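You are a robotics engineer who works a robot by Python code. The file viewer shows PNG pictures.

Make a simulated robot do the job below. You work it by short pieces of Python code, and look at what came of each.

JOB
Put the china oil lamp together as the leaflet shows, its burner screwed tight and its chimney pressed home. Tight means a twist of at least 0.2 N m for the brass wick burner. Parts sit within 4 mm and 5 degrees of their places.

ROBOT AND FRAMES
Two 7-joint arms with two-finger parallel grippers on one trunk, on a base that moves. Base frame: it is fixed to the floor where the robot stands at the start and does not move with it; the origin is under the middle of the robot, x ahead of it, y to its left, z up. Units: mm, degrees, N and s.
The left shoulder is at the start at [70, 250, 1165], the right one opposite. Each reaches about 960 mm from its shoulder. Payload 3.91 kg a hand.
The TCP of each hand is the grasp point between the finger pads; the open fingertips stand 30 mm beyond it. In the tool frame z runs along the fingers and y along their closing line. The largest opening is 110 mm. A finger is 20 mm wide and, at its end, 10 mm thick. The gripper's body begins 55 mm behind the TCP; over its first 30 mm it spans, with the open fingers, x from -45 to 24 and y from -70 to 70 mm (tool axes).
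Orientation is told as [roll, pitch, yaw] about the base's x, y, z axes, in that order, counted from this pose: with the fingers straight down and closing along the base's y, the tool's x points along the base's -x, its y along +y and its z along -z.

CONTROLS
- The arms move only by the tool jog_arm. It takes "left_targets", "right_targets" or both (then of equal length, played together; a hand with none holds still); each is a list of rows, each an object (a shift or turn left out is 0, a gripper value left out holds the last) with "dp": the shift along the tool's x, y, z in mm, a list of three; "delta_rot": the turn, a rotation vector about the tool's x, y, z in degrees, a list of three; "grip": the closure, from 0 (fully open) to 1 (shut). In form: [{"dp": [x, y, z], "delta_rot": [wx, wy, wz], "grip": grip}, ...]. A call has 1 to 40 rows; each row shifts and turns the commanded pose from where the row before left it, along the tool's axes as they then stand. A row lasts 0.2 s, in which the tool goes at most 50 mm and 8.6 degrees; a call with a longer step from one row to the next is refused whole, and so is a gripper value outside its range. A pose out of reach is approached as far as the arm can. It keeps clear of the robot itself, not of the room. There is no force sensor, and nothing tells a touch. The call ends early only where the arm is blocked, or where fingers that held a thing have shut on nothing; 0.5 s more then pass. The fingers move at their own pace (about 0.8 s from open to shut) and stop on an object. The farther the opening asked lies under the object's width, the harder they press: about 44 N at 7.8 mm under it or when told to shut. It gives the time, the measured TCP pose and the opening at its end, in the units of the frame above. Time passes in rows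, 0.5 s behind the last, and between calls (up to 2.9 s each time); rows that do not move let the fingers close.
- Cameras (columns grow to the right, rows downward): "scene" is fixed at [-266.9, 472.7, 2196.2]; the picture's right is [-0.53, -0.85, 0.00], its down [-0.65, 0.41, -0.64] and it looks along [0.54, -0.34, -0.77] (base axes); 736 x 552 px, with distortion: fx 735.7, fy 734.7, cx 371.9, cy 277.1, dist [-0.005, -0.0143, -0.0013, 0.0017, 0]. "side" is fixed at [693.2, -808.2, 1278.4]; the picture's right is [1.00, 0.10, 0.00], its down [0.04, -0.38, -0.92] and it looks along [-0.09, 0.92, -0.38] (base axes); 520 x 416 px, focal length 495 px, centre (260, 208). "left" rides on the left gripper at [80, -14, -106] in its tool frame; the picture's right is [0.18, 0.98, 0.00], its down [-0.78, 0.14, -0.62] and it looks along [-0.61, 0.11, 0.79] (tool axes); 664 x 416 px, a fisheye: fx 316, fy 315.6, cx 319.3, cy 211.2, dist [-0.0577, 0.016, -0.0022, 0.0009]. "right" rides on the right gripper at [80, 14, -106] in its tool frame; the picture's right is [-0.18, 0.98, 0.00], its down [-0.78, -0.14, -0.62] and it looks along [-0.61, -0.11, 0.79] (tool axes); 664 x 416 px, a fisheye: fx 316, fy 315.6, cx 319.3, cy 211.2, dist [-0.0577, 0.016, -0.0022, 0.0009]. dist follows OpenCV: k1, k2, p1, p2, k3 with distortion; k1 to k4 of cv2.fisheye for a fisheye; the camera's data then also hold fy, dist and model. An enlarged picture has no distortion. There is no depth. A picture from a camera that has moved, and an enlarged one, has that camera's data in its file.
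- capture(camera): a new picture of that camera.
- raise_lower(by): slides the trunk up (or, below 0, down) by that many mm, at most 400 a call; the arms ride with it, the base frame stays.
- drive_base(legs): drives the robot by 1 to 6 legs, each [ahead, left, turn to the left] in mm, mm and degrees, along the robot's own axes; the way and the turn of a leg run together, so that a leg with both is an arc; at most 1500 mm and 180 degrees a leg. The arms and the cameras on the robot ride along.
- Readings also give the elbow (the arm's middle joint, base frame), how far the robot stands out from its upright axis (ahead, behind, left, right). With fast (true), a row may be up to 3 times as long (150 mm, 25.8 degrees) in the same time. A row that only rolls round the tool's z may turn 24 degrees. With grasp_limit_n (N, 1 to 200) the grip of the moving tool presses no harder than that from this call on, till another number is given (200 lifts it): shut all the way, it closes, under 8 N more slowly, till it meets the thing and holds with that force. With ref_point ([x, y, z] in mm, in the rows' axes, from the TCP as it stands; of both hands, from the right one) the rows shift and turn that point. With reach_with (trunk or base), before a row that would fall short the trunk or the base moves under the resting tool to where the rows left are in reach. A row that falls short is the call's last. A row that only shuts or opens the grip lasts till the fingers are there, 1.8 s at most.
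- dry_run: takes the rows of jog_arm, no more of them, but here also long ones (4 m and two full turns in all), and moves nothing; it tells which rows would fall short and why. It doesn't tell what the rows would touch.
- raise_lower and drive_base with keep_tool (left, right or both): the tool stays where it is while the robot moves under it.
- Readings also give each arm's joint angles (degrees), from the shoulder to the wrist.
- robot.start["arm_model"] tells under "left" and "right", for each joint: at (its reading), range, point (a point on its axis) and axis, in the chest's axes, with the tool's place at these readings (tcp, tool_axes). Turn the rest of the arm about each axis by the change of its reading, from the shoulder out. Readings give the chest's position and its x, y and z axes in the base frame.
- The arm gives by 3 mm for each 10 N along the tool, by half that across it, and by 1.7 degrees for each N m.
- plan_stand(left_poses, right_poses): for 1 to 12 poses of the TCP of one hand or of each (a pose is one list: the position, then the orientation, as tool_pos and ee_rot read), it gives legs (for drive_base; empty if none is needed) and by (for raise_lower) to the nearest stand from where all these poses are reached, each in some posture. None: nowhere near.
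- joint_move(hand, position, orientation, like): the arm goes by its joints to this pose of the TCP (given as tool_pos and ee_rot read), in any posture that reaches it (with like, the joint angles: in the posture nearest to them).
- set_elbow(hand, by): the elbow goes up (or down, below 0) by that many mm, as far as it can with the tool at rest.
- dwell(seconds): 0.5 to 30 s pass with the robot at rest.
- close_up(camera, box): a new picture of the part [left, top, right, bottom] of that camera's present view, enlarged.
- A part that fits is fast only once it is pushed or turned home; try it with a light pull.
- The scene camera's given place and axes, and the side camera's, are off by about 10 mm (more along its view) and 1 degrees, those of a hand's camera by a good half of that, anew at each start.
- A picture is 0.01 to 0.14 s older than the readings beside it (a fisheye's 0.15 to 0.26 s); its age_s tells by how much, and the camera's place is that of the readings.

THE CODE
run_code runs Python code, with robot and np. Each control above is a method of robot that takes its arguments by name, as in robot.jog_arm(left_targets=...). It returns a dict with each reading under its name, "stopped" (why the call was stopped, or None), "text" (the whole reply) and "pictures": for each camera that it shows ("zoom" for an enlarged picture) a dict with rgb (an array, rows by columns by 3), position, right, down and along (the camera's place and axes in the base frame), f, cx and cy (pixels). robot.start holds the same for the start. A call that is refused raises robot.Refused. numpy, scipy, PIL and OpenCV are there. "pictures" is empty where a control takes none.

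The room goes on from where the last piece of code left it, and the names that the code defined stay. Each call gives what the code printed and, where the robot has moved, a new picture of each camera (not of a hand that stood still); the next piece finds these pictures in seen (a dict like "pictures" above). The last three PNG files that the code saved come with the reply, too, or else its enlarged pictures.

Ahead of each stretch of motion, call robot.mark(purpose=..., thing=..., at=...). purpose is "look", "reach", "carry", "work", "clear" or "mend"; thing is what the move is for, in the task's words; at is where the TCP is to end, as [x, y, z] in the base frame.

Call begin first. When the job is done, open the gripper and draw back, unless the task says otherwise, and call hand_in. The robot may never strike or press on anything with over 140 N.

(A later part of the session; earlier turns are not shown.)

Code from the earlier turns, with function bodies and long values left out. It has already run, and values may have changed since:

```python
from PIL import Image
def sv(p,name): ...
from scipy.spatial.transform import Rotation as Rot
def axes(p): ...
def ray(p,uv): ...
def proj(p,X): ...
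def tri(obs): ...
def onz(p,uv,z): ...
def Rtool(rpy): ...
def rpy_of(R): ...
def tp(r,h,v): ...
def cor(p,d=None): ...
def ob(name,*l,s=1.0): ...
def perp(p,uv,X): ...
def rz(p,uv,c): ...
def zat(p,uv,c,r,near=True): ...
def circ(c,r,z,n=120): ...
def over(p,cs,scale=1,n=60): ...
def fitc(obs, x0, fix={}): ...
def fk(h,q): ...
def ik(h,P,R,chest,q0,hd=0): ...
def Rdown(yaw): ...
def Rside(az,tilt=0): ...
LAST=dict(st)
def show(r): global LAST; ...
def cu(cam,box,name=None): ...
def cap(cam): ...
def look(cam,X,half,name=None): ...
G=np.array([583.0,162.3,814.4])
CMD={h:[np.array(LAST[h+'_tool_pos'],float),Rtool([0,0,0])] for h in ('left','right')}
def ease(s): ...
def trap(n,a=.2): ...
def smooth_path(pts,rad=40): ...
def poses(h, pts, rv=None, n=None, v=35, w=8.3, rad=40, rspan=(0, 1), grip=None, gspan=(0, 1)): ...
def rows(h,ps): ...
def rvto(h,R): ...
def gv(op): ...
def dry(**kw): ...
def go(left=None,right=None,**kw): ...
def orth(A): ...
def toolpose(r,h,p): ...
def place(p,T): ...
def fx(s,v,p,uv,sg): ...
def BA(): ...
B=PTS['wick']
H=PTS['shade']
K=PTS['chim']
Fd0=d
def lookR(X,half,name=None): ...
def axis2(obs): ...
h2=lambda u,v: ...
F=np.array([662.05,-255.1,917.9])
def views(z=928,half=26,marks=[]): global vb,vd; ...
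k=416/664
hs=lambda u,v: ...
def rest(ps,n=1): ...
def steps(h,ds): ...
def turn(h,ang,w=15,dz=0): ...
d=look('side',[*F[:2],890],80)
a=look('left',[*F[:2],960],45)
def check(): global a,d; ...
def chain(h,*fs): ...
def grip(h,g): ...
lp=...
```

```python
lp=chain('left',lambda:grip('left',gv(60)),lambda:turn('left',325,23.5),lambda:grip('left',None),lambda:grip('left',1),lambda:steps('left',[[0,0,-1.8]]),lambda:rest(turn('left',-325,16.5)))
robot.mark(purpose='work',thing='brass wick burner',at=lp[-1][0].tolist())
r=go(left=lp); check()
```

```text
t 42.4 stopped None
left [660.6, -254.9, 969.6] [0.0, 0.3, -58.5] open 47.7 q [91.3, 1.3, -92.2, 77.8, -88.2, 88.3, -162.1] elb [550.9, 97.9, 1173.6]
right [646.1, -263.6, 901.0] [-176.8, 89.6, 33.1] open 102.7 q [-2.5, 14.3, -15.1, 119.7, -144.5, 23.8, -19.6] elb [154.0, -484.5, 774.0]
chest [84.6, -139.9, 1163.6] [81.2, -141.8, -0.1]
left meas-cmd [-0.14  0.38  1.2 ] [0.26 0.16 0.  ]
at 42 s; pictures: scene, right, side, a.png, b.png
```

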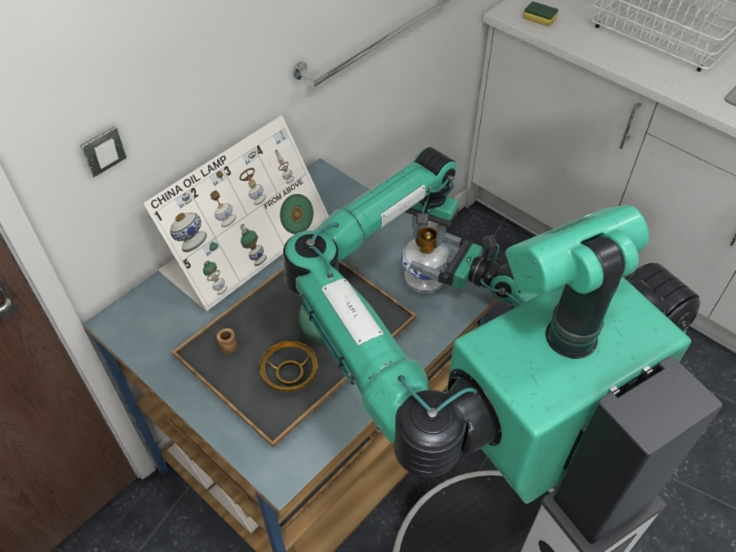

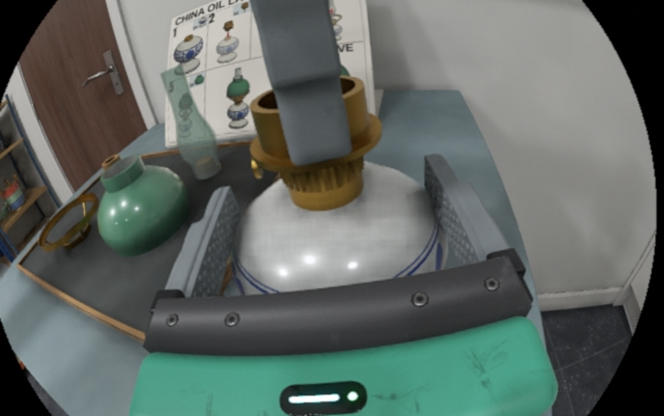

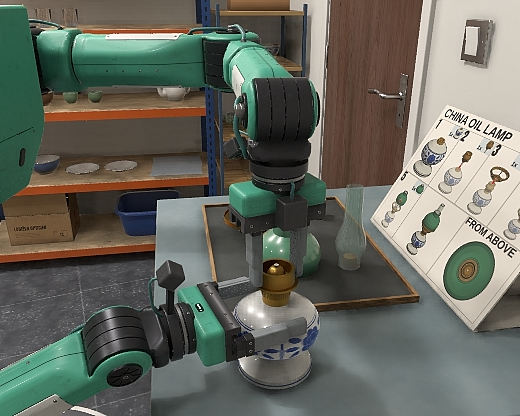

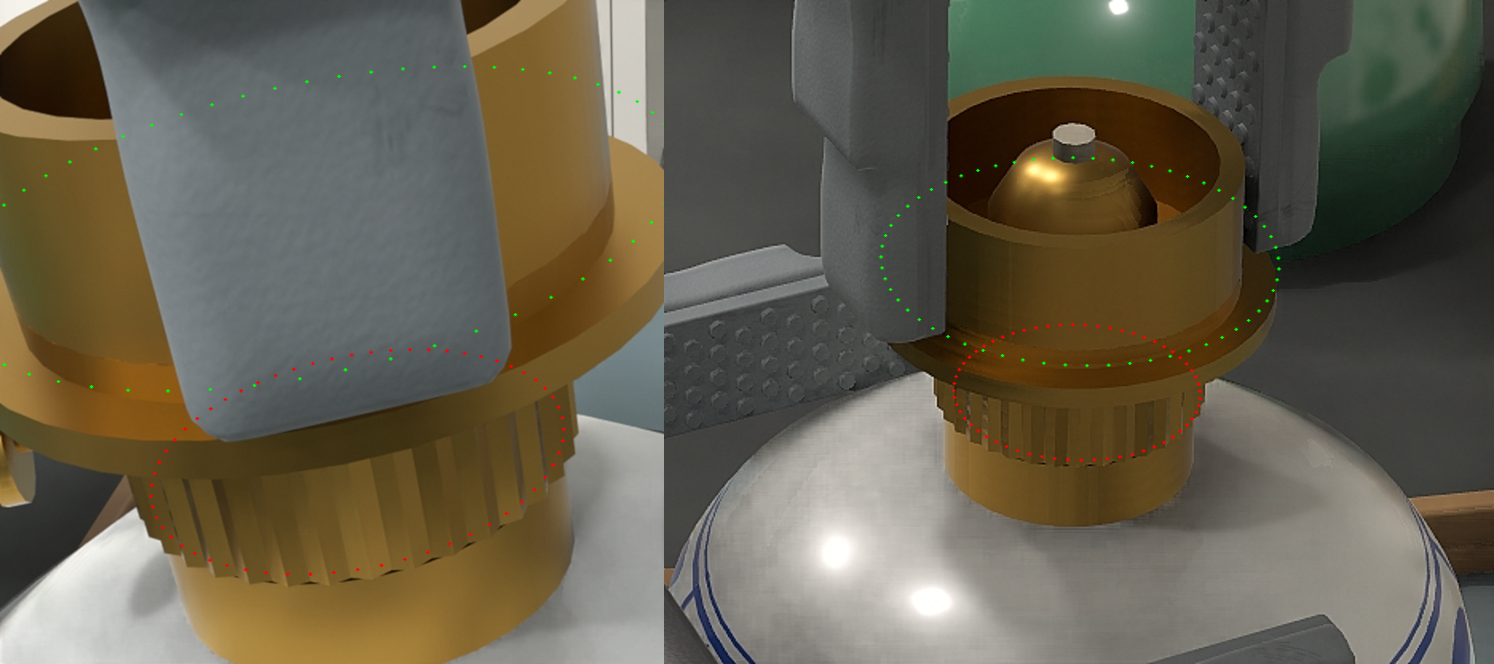

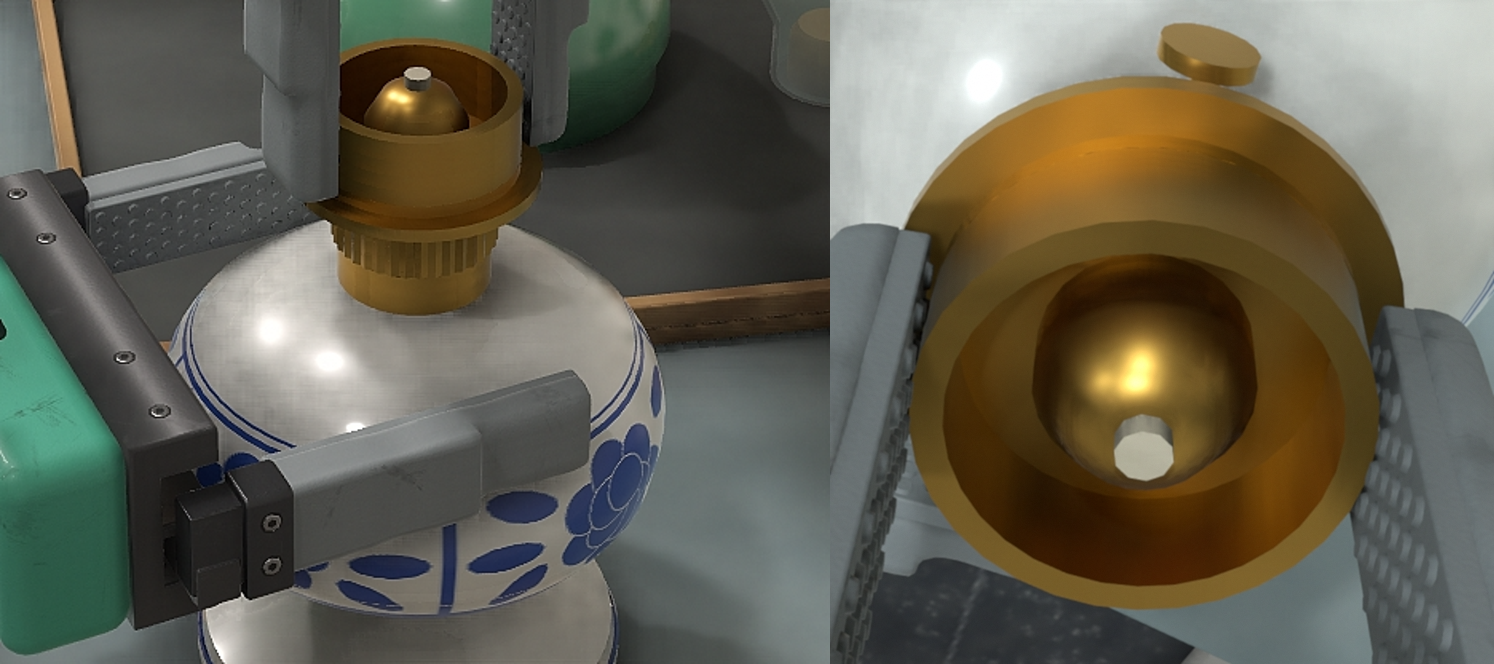

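```python
lp=chain('left',lambda:grip('left',gv(60)),lambda:turn('left',180,23.5),lambda:grip('left',None),lambda:grip('left',1),lambda:steps('left',[[0,0,-1.2]]),lambda:turn('left',-96,12),lambda:rest(turn('left',-24,4)))
robot.mark(purpose='work',thing='brass wick burner',at=lp[-1][0].tolist())
r=go(left=lp); check()
def knob(azs):
    for az in azs:
        X=np.array([661.2+31*np.cos(np.radians(az)),-255.2+31*np.sin(np.radians(az)),925.6]); print(az,proj(cor(vd),X)[0]/k+[664,0])
knob([20,10,0,-10])
```

```text
t 49.8 stopped None
left [660.4, -255.0, 969.7] [0.0, 0.0, 2.1] open 46.0 q [92.2, 1.3, -93.4, 77.9, -87.3, 87.1, -101.5] elb [553.9, 100.1, 1177.4]
right [647.2, -264.5, 904.8] [-171.9, 89.8, 38.2] open 92.1 q [-2.3, 13.9, -14.8, 120.1, -144.6, 24.6, -19.6] elb [155.1, -480.6, 774.4]
chest [84.2, -139.5, 1163.8] [81.2, -141.8, -0.1]
left meas-cmd [-0.34  0.28  2.5 ] [0.  0.  0.6]
20 [1278.28  316.77]
10 [1286.99  336.71]
0 [1289.24  357.2 ]
-10 [1284.84  377.6 ]
at 51 s; pictures: scene, right, left, side, a.png, b.png
```

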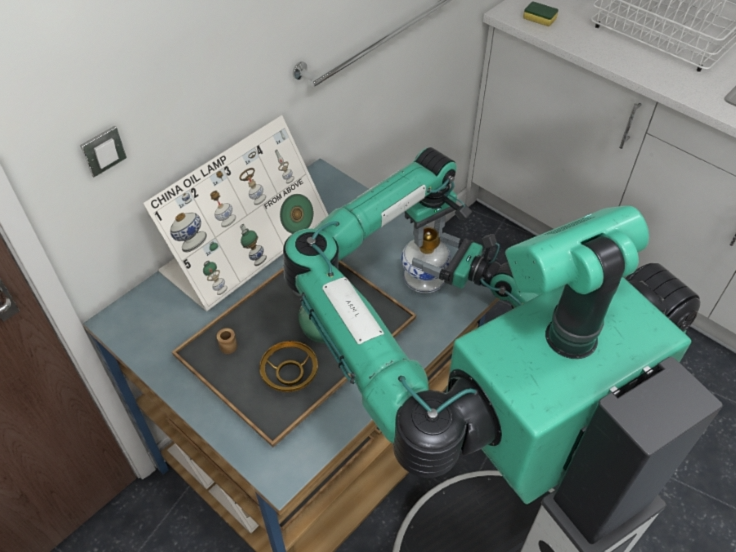

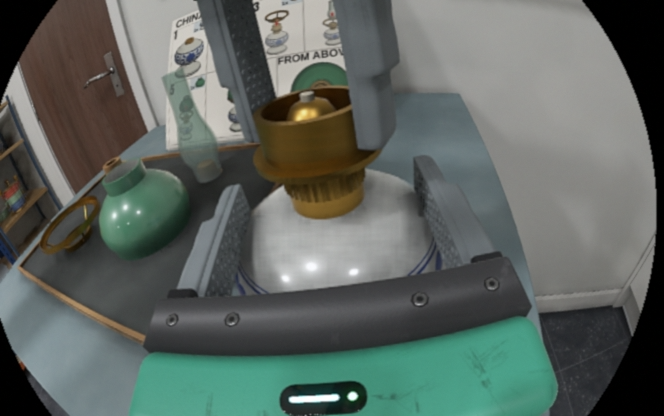

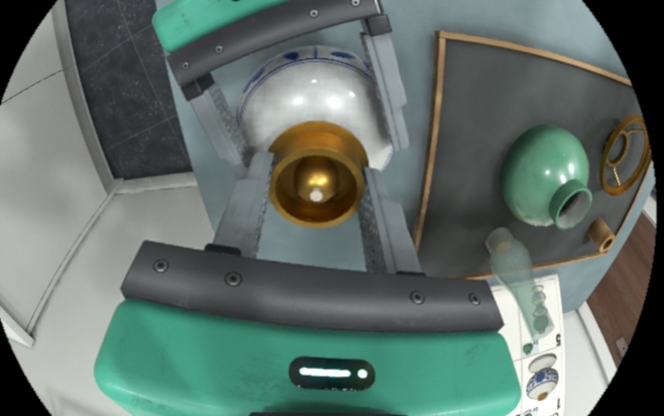

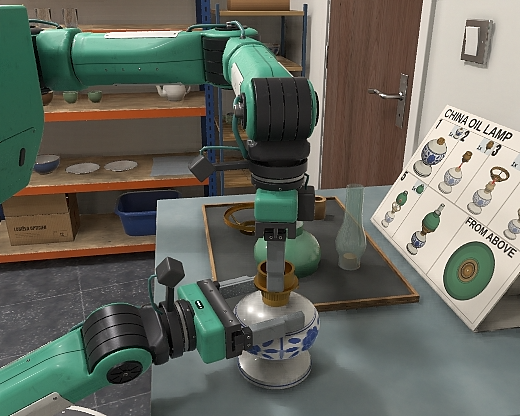

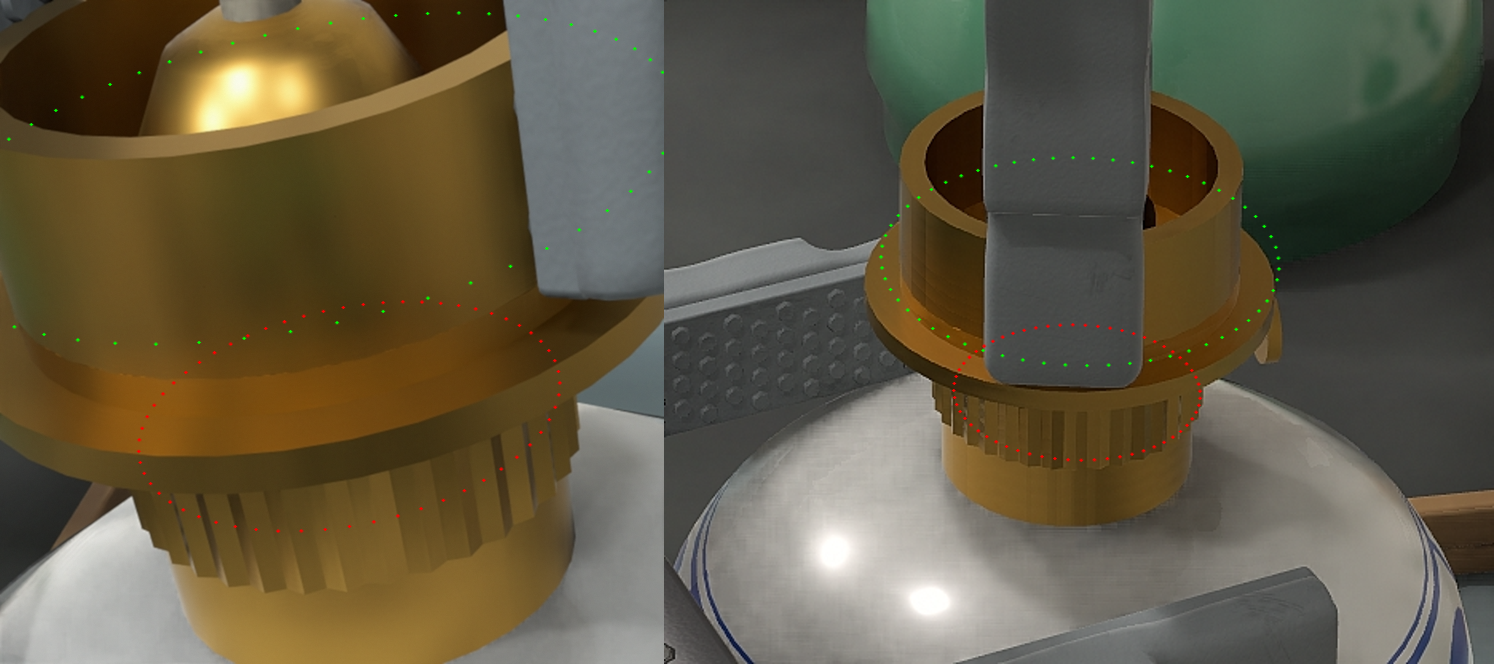

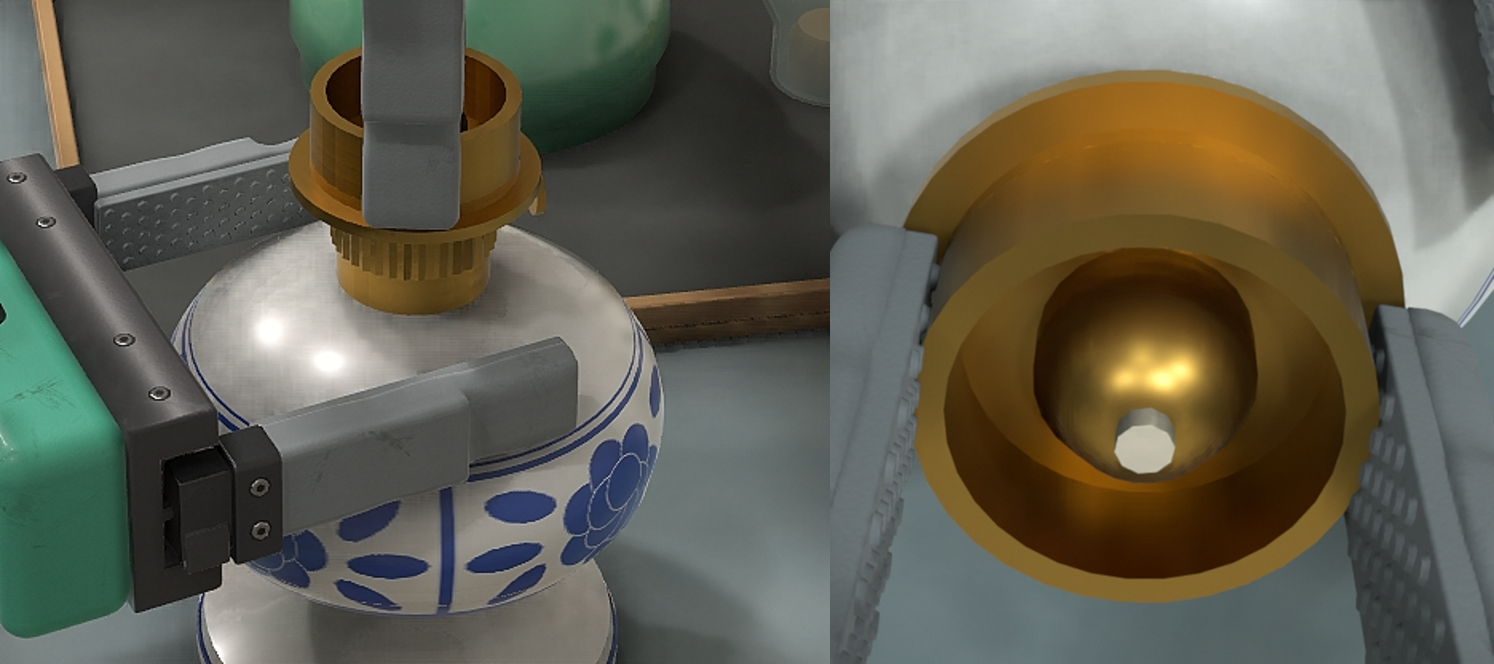

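```python
print(rvto('left',toolpose(LAST,'left',a)[1]))
vd_old=vd;d_old=d
lp=chain('left',lambda:grip('left',1),lambda:turn('left',-5,2.5))
rp=grip('right',gv(89))+grip('right',None)*2
robot.mark(purpose='work',thing='brass wick burner',at=lp[-1][0].tolist())
r=go(left=lp,right=rp,grasp_limit_n=26); check()
print(rvto('left',toolpose(LAST,'left',a)[1]))
```

```text
[ 0.   -0.01  0.59]
t 52.7 stopped None
left [660.6, -254.9, 969.7] [0.0, -0.1, -2.1] open 45.8 q [92.1, 1.4, -93.3, 78.0, -87.4, 87.2, -105.6] elb [555.9, 99.8, 1175.2]
right [645.7, -263.5, 905.5] [-174.4, 89.6, 35.7] open 90.4 q [-2.3, 13.9, -14.8, 120.1, -144.5, 24.4, -19.7] elb [156.0, -481.7, 774.9]
chest [84.3, -139.7, 1163.7] [81.2, -141.9, -0.1]
left meas-cmd [-0.14  0.38  2.5 ] [-0.  -0.1  1.4]
right meas-cmd [-2.37 -0.55  7.81] [ 0.23 -0.33  0.1 ]
[-0.02 -0.06  1.45]
at 53 s; pictures: scene, right, left, side, a.png, b.png
```

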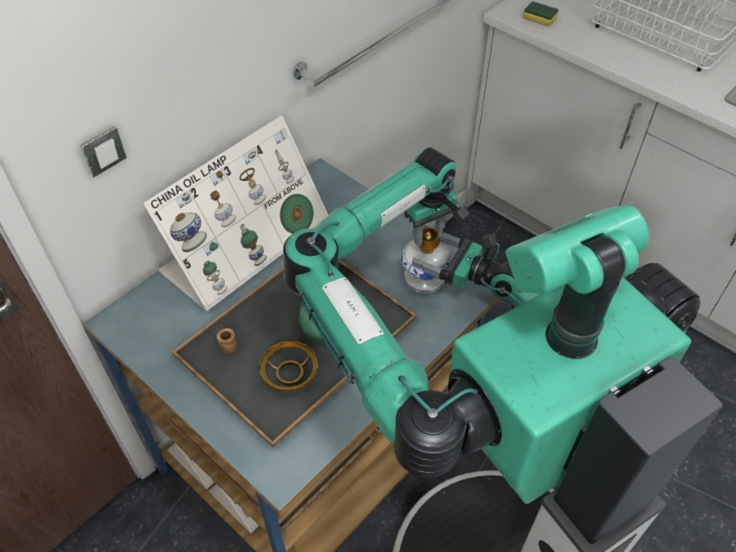

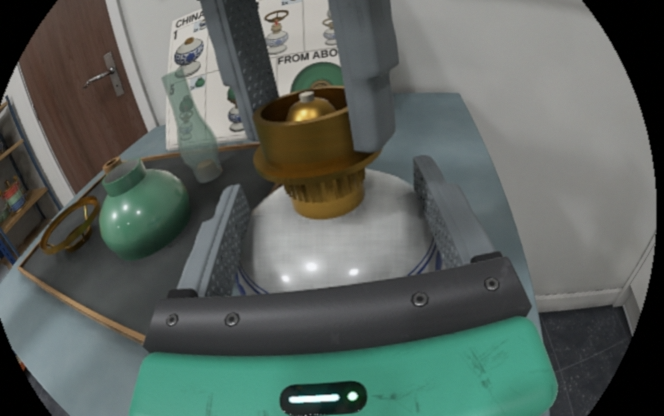

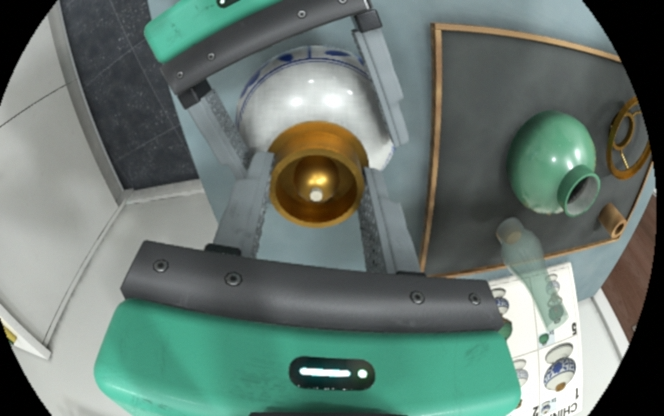

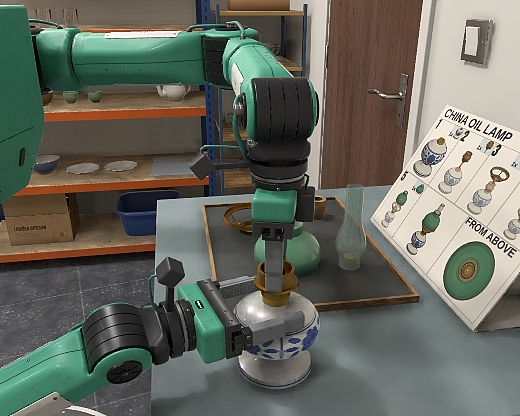

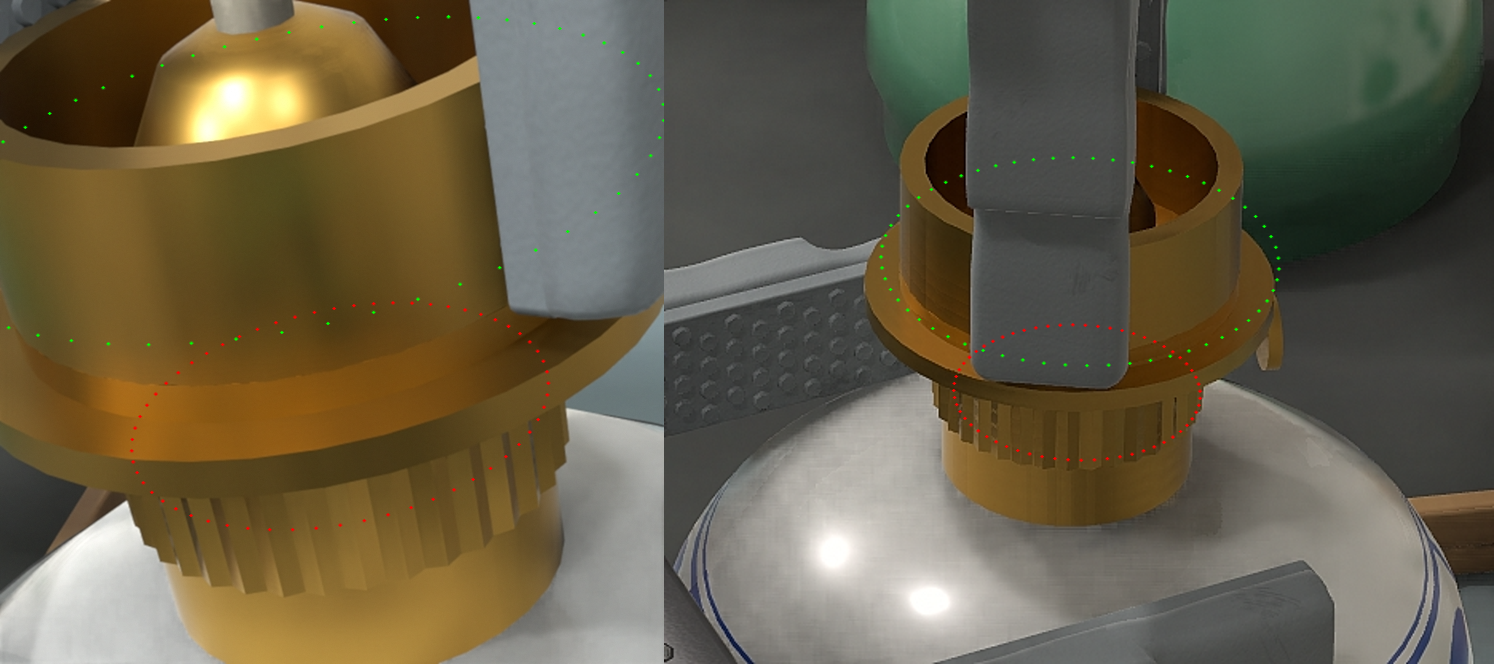

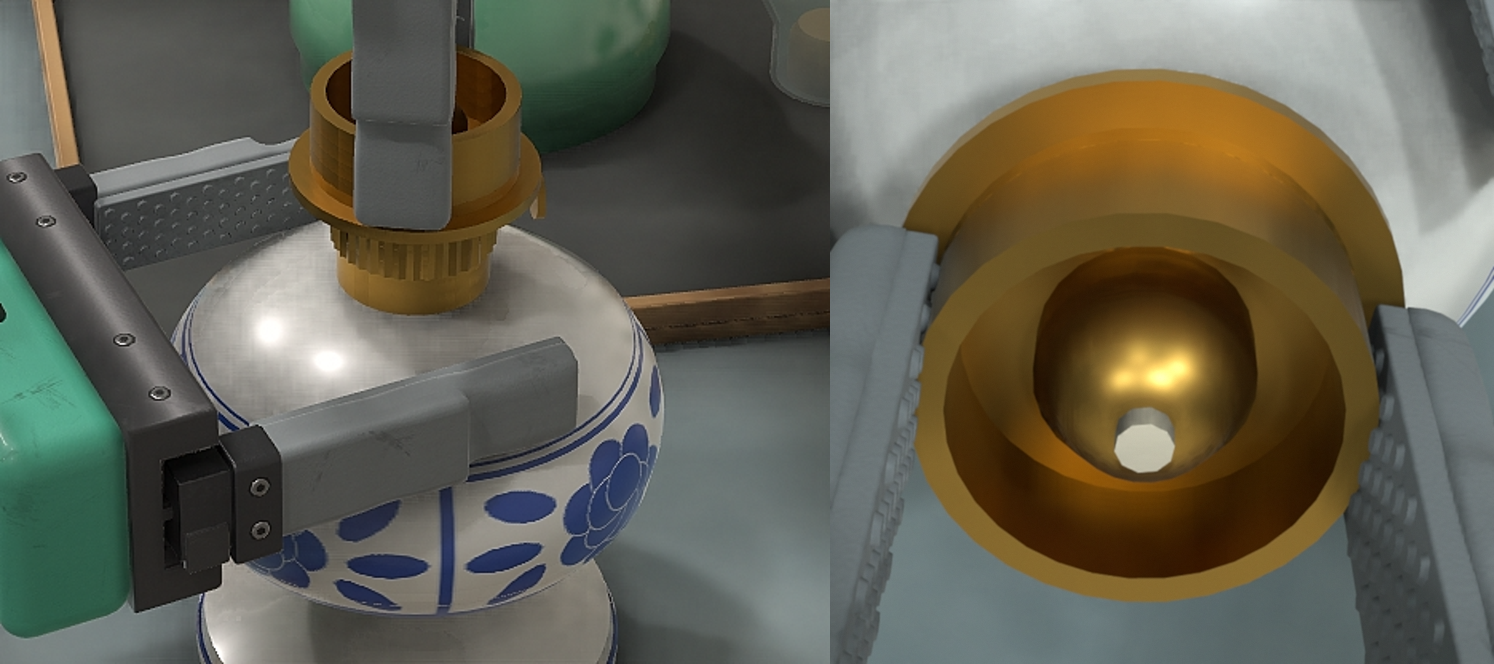

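```python
P=CMD['left'][0]
lp=chain('left',lambda:grip('left',gv(66.5)),lambda:rest(poses('left',[P+[0,0,55],[G[0]+5,G[1]-25,975],[G[0],G[1],935],[G[0],G[1],881]],rv=[0,0,-19.5],rad=[28,60,20],v=40,rspan=(.2,.9))))
rp=steps('right',[[0,0,0],[0,0,2]]+[[0,0,4]]*(len(lp)-2))
print(np.array([p[0] for p in lp]))
robot.mark(purpose='reach',thing='shade ring',at=lp[-1][0].tolist())
r=go(left=lp,right=rp)
a=look('left',[*G[:2],825],70); d=look('side',[*G[:2],840],85)
Image.fromarray(over(a,[(G,30.1,814.4),(G,24.8,814.4),(G,63.6,841.5)],1.5)).save('a.png');Image.fromarray(over(d,[(G,30.1,814.4),(G,63.6,841.5)],2)).save('b.png')
```

```text
[[ 660.74 -255.28  967.2 ]
 [ 660.74 -255.28  979.3 ]
 [ 660.55 -254.28 1003.67]
 [ 655.32 -226.07 1018.69]
 [ 648.18 -187.49 1014.05]
 [ 641.03 -148.9  1009.41]
 [ 633.88 -110.32 1004.77]
 [ 626.73  -71.74 1000.13]
 [ 619.58  -33.16  995.49]
 [ 612.43    5.42  990.86]
 [ 605.29   44.01  986.22]
 [ 598.14   82.58  981.52]
 [ 591.07  120.57  973.55]
 [ 585.1   151.8   951.8 ]
 [ 583.01  162.24  917.55]
 [ 583.    162.3   893.1 ]
 [ 583.    162.3   881.  ]
 [ 583.    162.3   881.  ]]
t 57.5 stopped None
left [583.9, 164.4, 883.4] [0.1, -0.1, -22.7] open 66.8 q [84.7, 61.5, -97.8, 116.2, -98.0, 79.8, -147.2] elb [360.1, 450.9, 1143.5]
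right [646.0, -263.6, 905.6] [-120.0, 89.9, 90.0] open 90.0 q [-2.4, 13.7, -14.5, 120.3, -144.7, 25.1, -19.4] elb [156.1, -477.9, 774.9]
chest [84.0, -139.3, 1164.4] [81.2, -141.8, -0.1]
left meas-cmd [0.9 2.1 2.4] [ 0.05 -0.13  0.3 ]
right meas-cmd [-2.07 -0.65  3.91] [ 0.1  0.  -0. ]
at 57 s; pictures: scene, right, left, side, a.png, b.png
```

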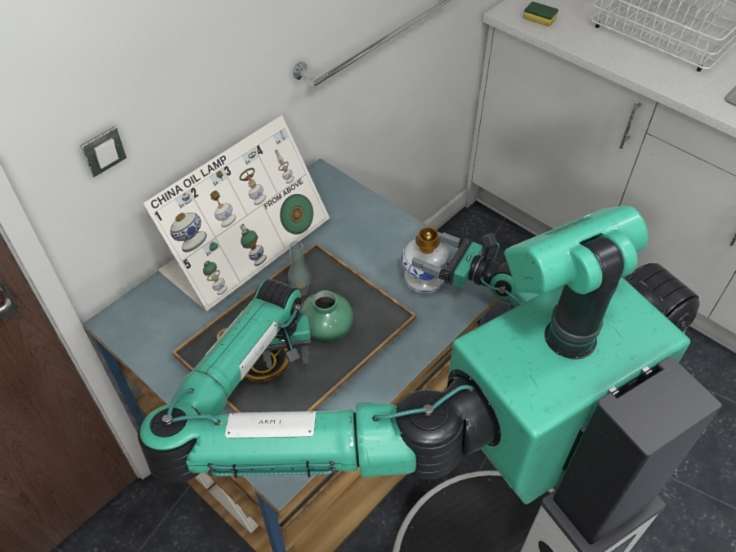

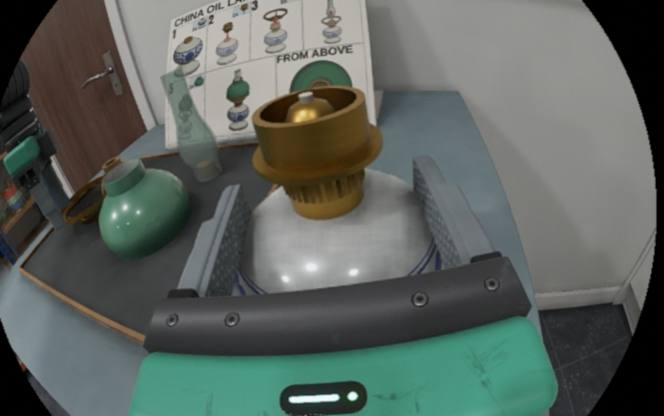

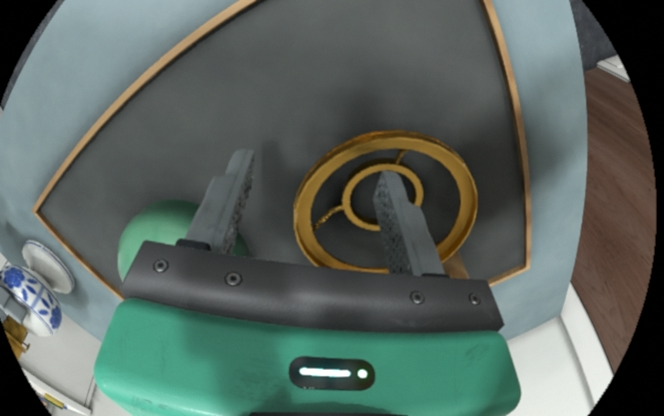

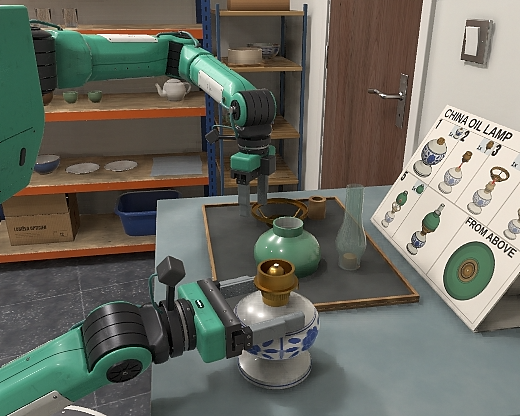

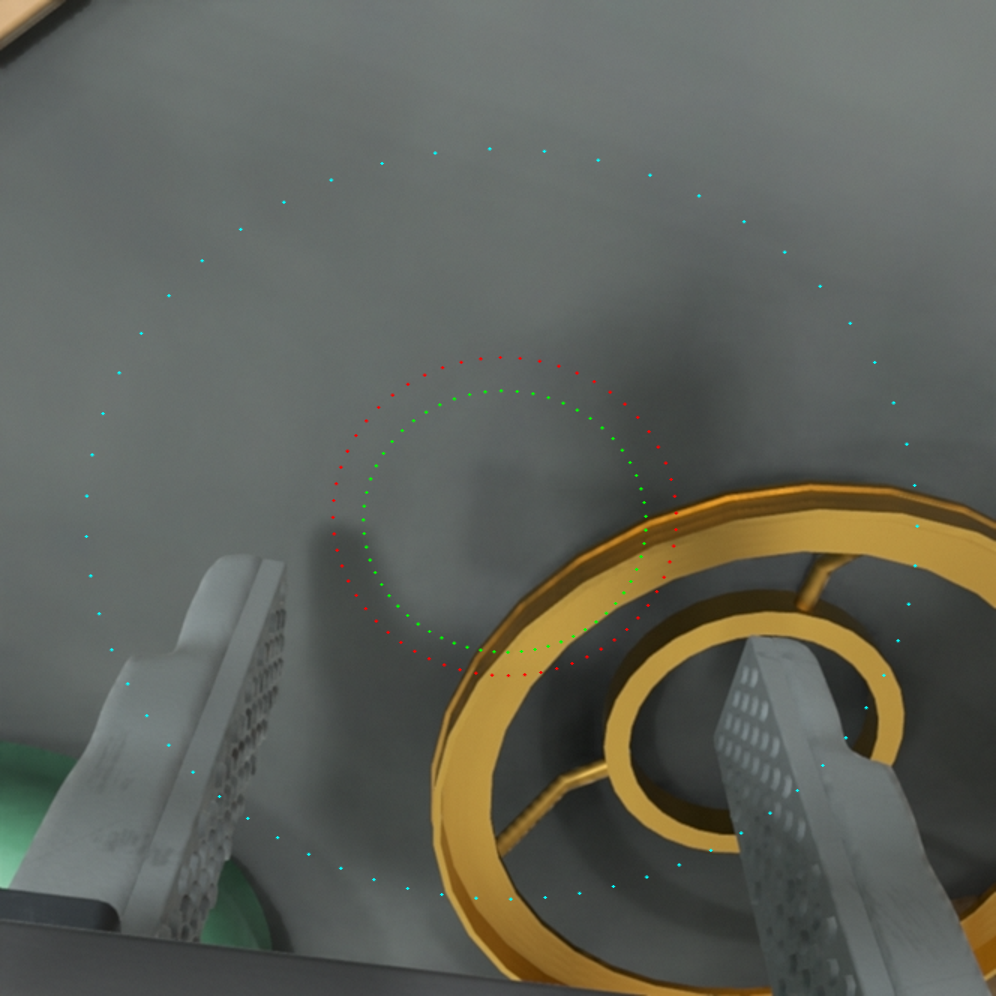

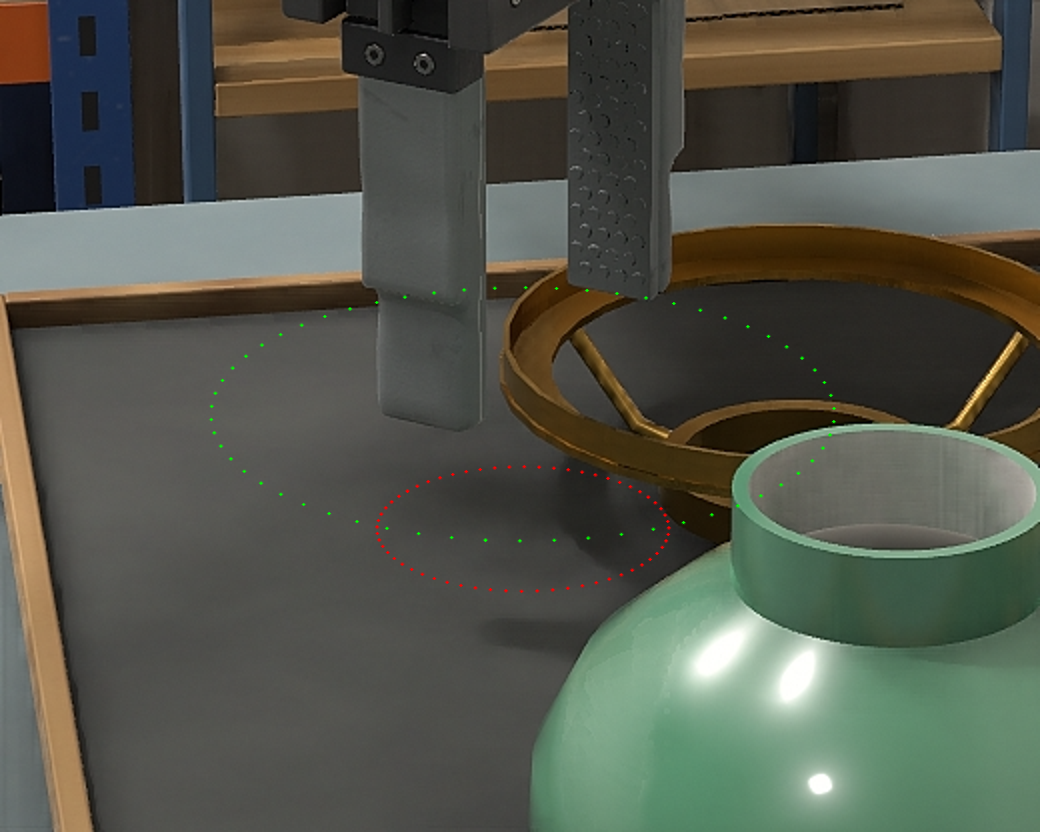

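```python
G2=onz(cor(a),(754/1.5,732/1.5),814.4); print(G2)
a=look('left',[*G2[:2],825],75); d=look('side',[*G2[:2],840],85); s=cu('scene',[180,230,380,400])
Image.fromarray(over(a,[(G2,30.1,814.4),(G2,24.8,814.4),(G2,63.6,841.5)],1.5)).save('a.png');Image.fromarray(over(d,[(G2,30.1,814.4),(G2,63.6,841.5),(H,28,891),(B,20,851)],2)).save('b.png');Image.fromarray(over(s,[(G2,63.6,841.5),(H,28,891),(K,16,966)],1.3)).save('c.png')
```

```text
[636.53 201.06 814.4 ]
at 57 s; pictures: a.png, b.png, c.png
```

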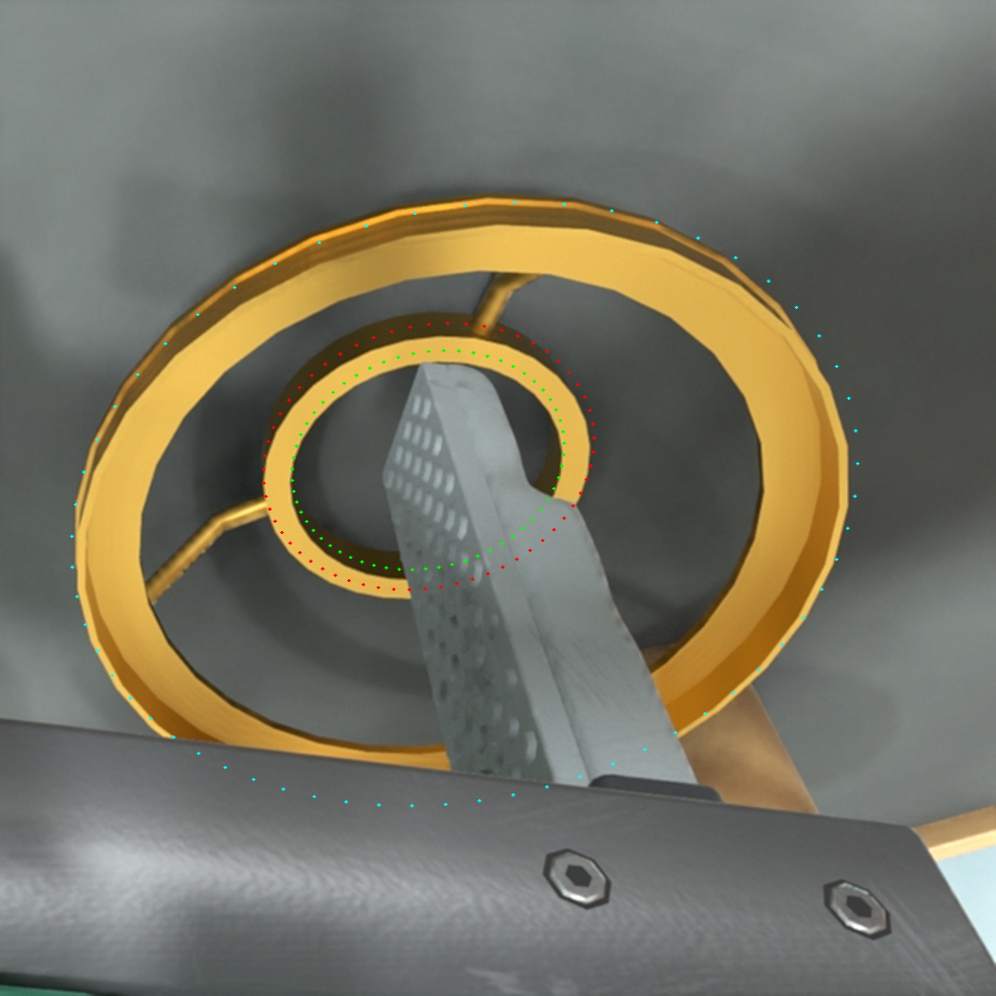

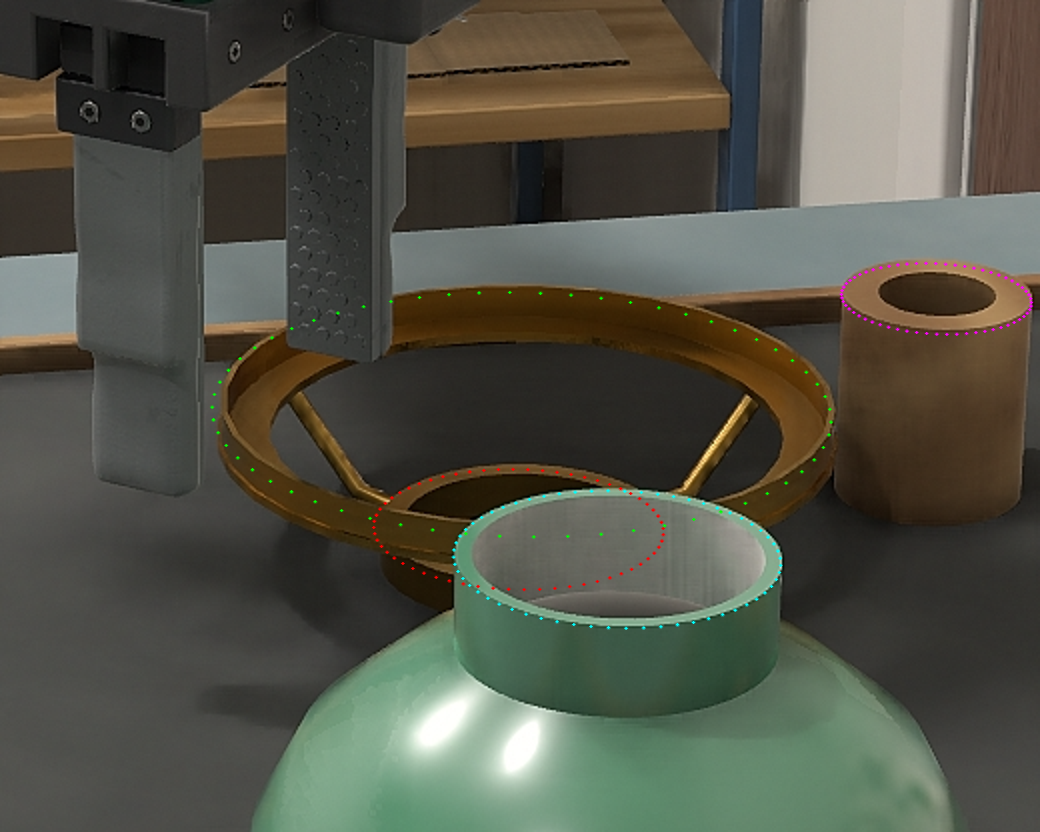

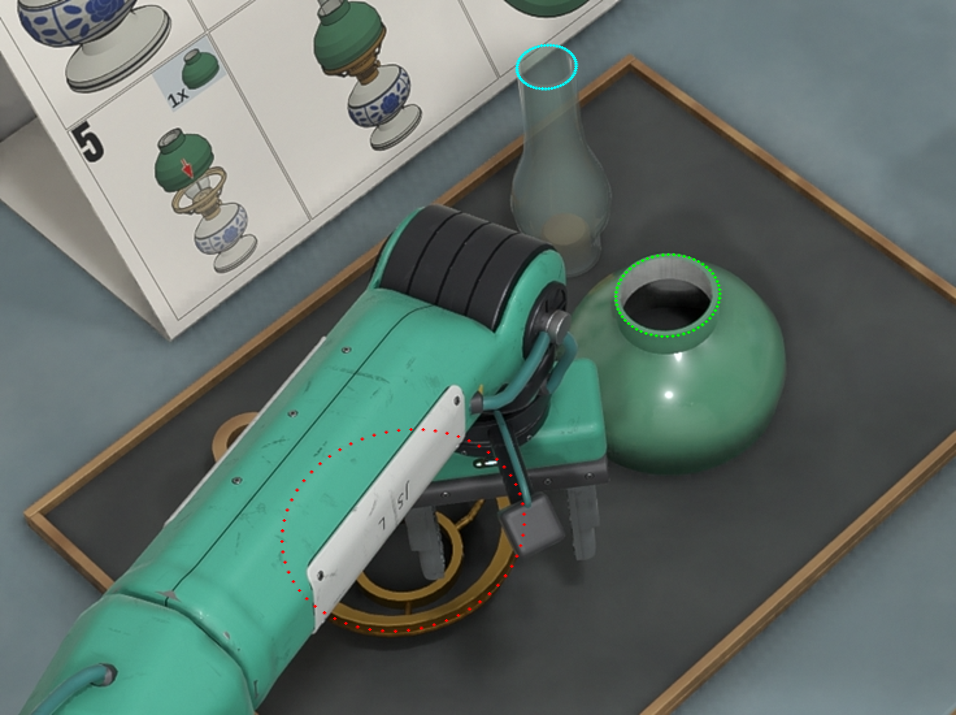

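```python
T=toolpose(LAST,'left',a); print(T[0],rpy_of(T[1])); aT=place(a,T)
f15=lambda l:[(u/1.5-.17,v/1.5-.17) for u,v in l]; f2=lambda l:[h2(*x) for x in l]
hub=fitc([(aT,f15([(264,480),(440,336),(590,450),(390,599),(310,386),(540,364),(295,560),(576,503)])),(d,f2([(520,464),(420,481),(620,481)]))],[*G2,30]);print(hub)
print(fitc([(aT,f15([(291,478),(425,362),(562,450),(390,577),(330,398),(520,380),(318,545)])),(d,f2([(520,474),(440,487)]))],[*G2,24.8]))
print(fitc([(aT,f15([(78,540),(500,202),(848,470),(230,297),(760,286),(130,703),(770,670)])),(d,f2([(520,286),(220,410),(833,410),(400,521),(700,312)]))],[*G2[:2],841.5,63.6]))
print(fitc([(aT,f15([(139,545),(500,270),(763,470),(260,349),(690,331),(230,712),(400,746),(700,635)])),(d,f2([(520,337),(271,435),(783,435),(680,358)]))],[*G2[:2],835,52]))
G=hub[0][:3]
for uv,z in (((484,324),814),((503,284),814),((262,509),814),((218,524),814),((152,592),832)):
    X=onz(cor(aT),f15([uv])[0],z)-G; print(np.degrees(np.arctan2(X[1],X[0])),np.hypot(*X[:2]))
print(proj(cor(d),[T[0]+T[1]@[s,33.4,30] for s in (10,-10)])*2)
```

```text
[583.92 164.24 883.89] [  0.05  -0.12 -22.74]
(array([637.41, 200.57, 816.  ,  29.72]), 0.17175902209495889)
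(array([637.1 , 200.84, 815.67,  24.72]), 0.22463558517832152)
(array([637.27, 201.4 , 842.3 ,  63.3 ]), 0.8607061844638296)
(array([638.06, 200.88, 836.01,  52.5 ]), 0.5801388083033865)
155.50246839716021 31.692544459170442
154.94537839583154 39.40053336519311
-86.42714609508101 30.461932067038767
-84.7286311867278 39.40929507181068
-87.6237769168357 51.64367374968426
[[283.82 345.74]
 [369.75 363.97]]
at 57 s; pictures: none, as the robot has not moved
```

```python
P=CMD['left'][0]; D=np.array([53.5,36.6,0])
lp=chain('left',lambda:poses('left',[P+D+[0,0,3],P+D+[0,0,-4]],rv=[0,0,-2.5],v=20,rad=5),lambda:rest(steps('left',[[0,0,z] for z in (-5,-14,-24,-33,-39,-41.6)])))
robot.mark(purpose='reach',thing='shade ring',at=lp[-1][0].tolist())
r=go(left=lp)
a=look('left',[*G[:2],815],62); d=look('side',[*G[:2],840],85); T=toolpose(LAST,'left',a); print(T[0]); aT=place(a,T)
Image.fromarray(over(aT,[(T[0],29.7,816),(T[0],24.7,816)],1.5)).save('a.png');Image.fromarray(over(d,[(G,29.7,816),(G,63.4,842.3)],2)).save('b.png')
```

```text
t 60.1 stopped None
left [636.4, 199.1, 839.4] [0.1, 0.1, -25.6] open 66.8 q [81.7, 58.6, -99.5, 103.4, -98.5, 75.0, -159.2] elb [372.7, 442.9, 1131.7]
right [646.1, -263.5, 905.6] [-122.6, 89.8, 87.4] open 90.0 q [-2.4, 13.7, -14.5, 120.2, -144.6, 25.0, -19.5] elb [156.1, -477.9, 774.9]
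chest [84.2, -139.2, 1164.9] [81.2, -141.9, -0.1]
left meas-cmd [-0.1  0.2  4. ] [ 0.13  0.05 -0.1 ]
[636.7  198.76 839.04]
at 60 s; pictures: scene, left, side, a.png, b.png
```

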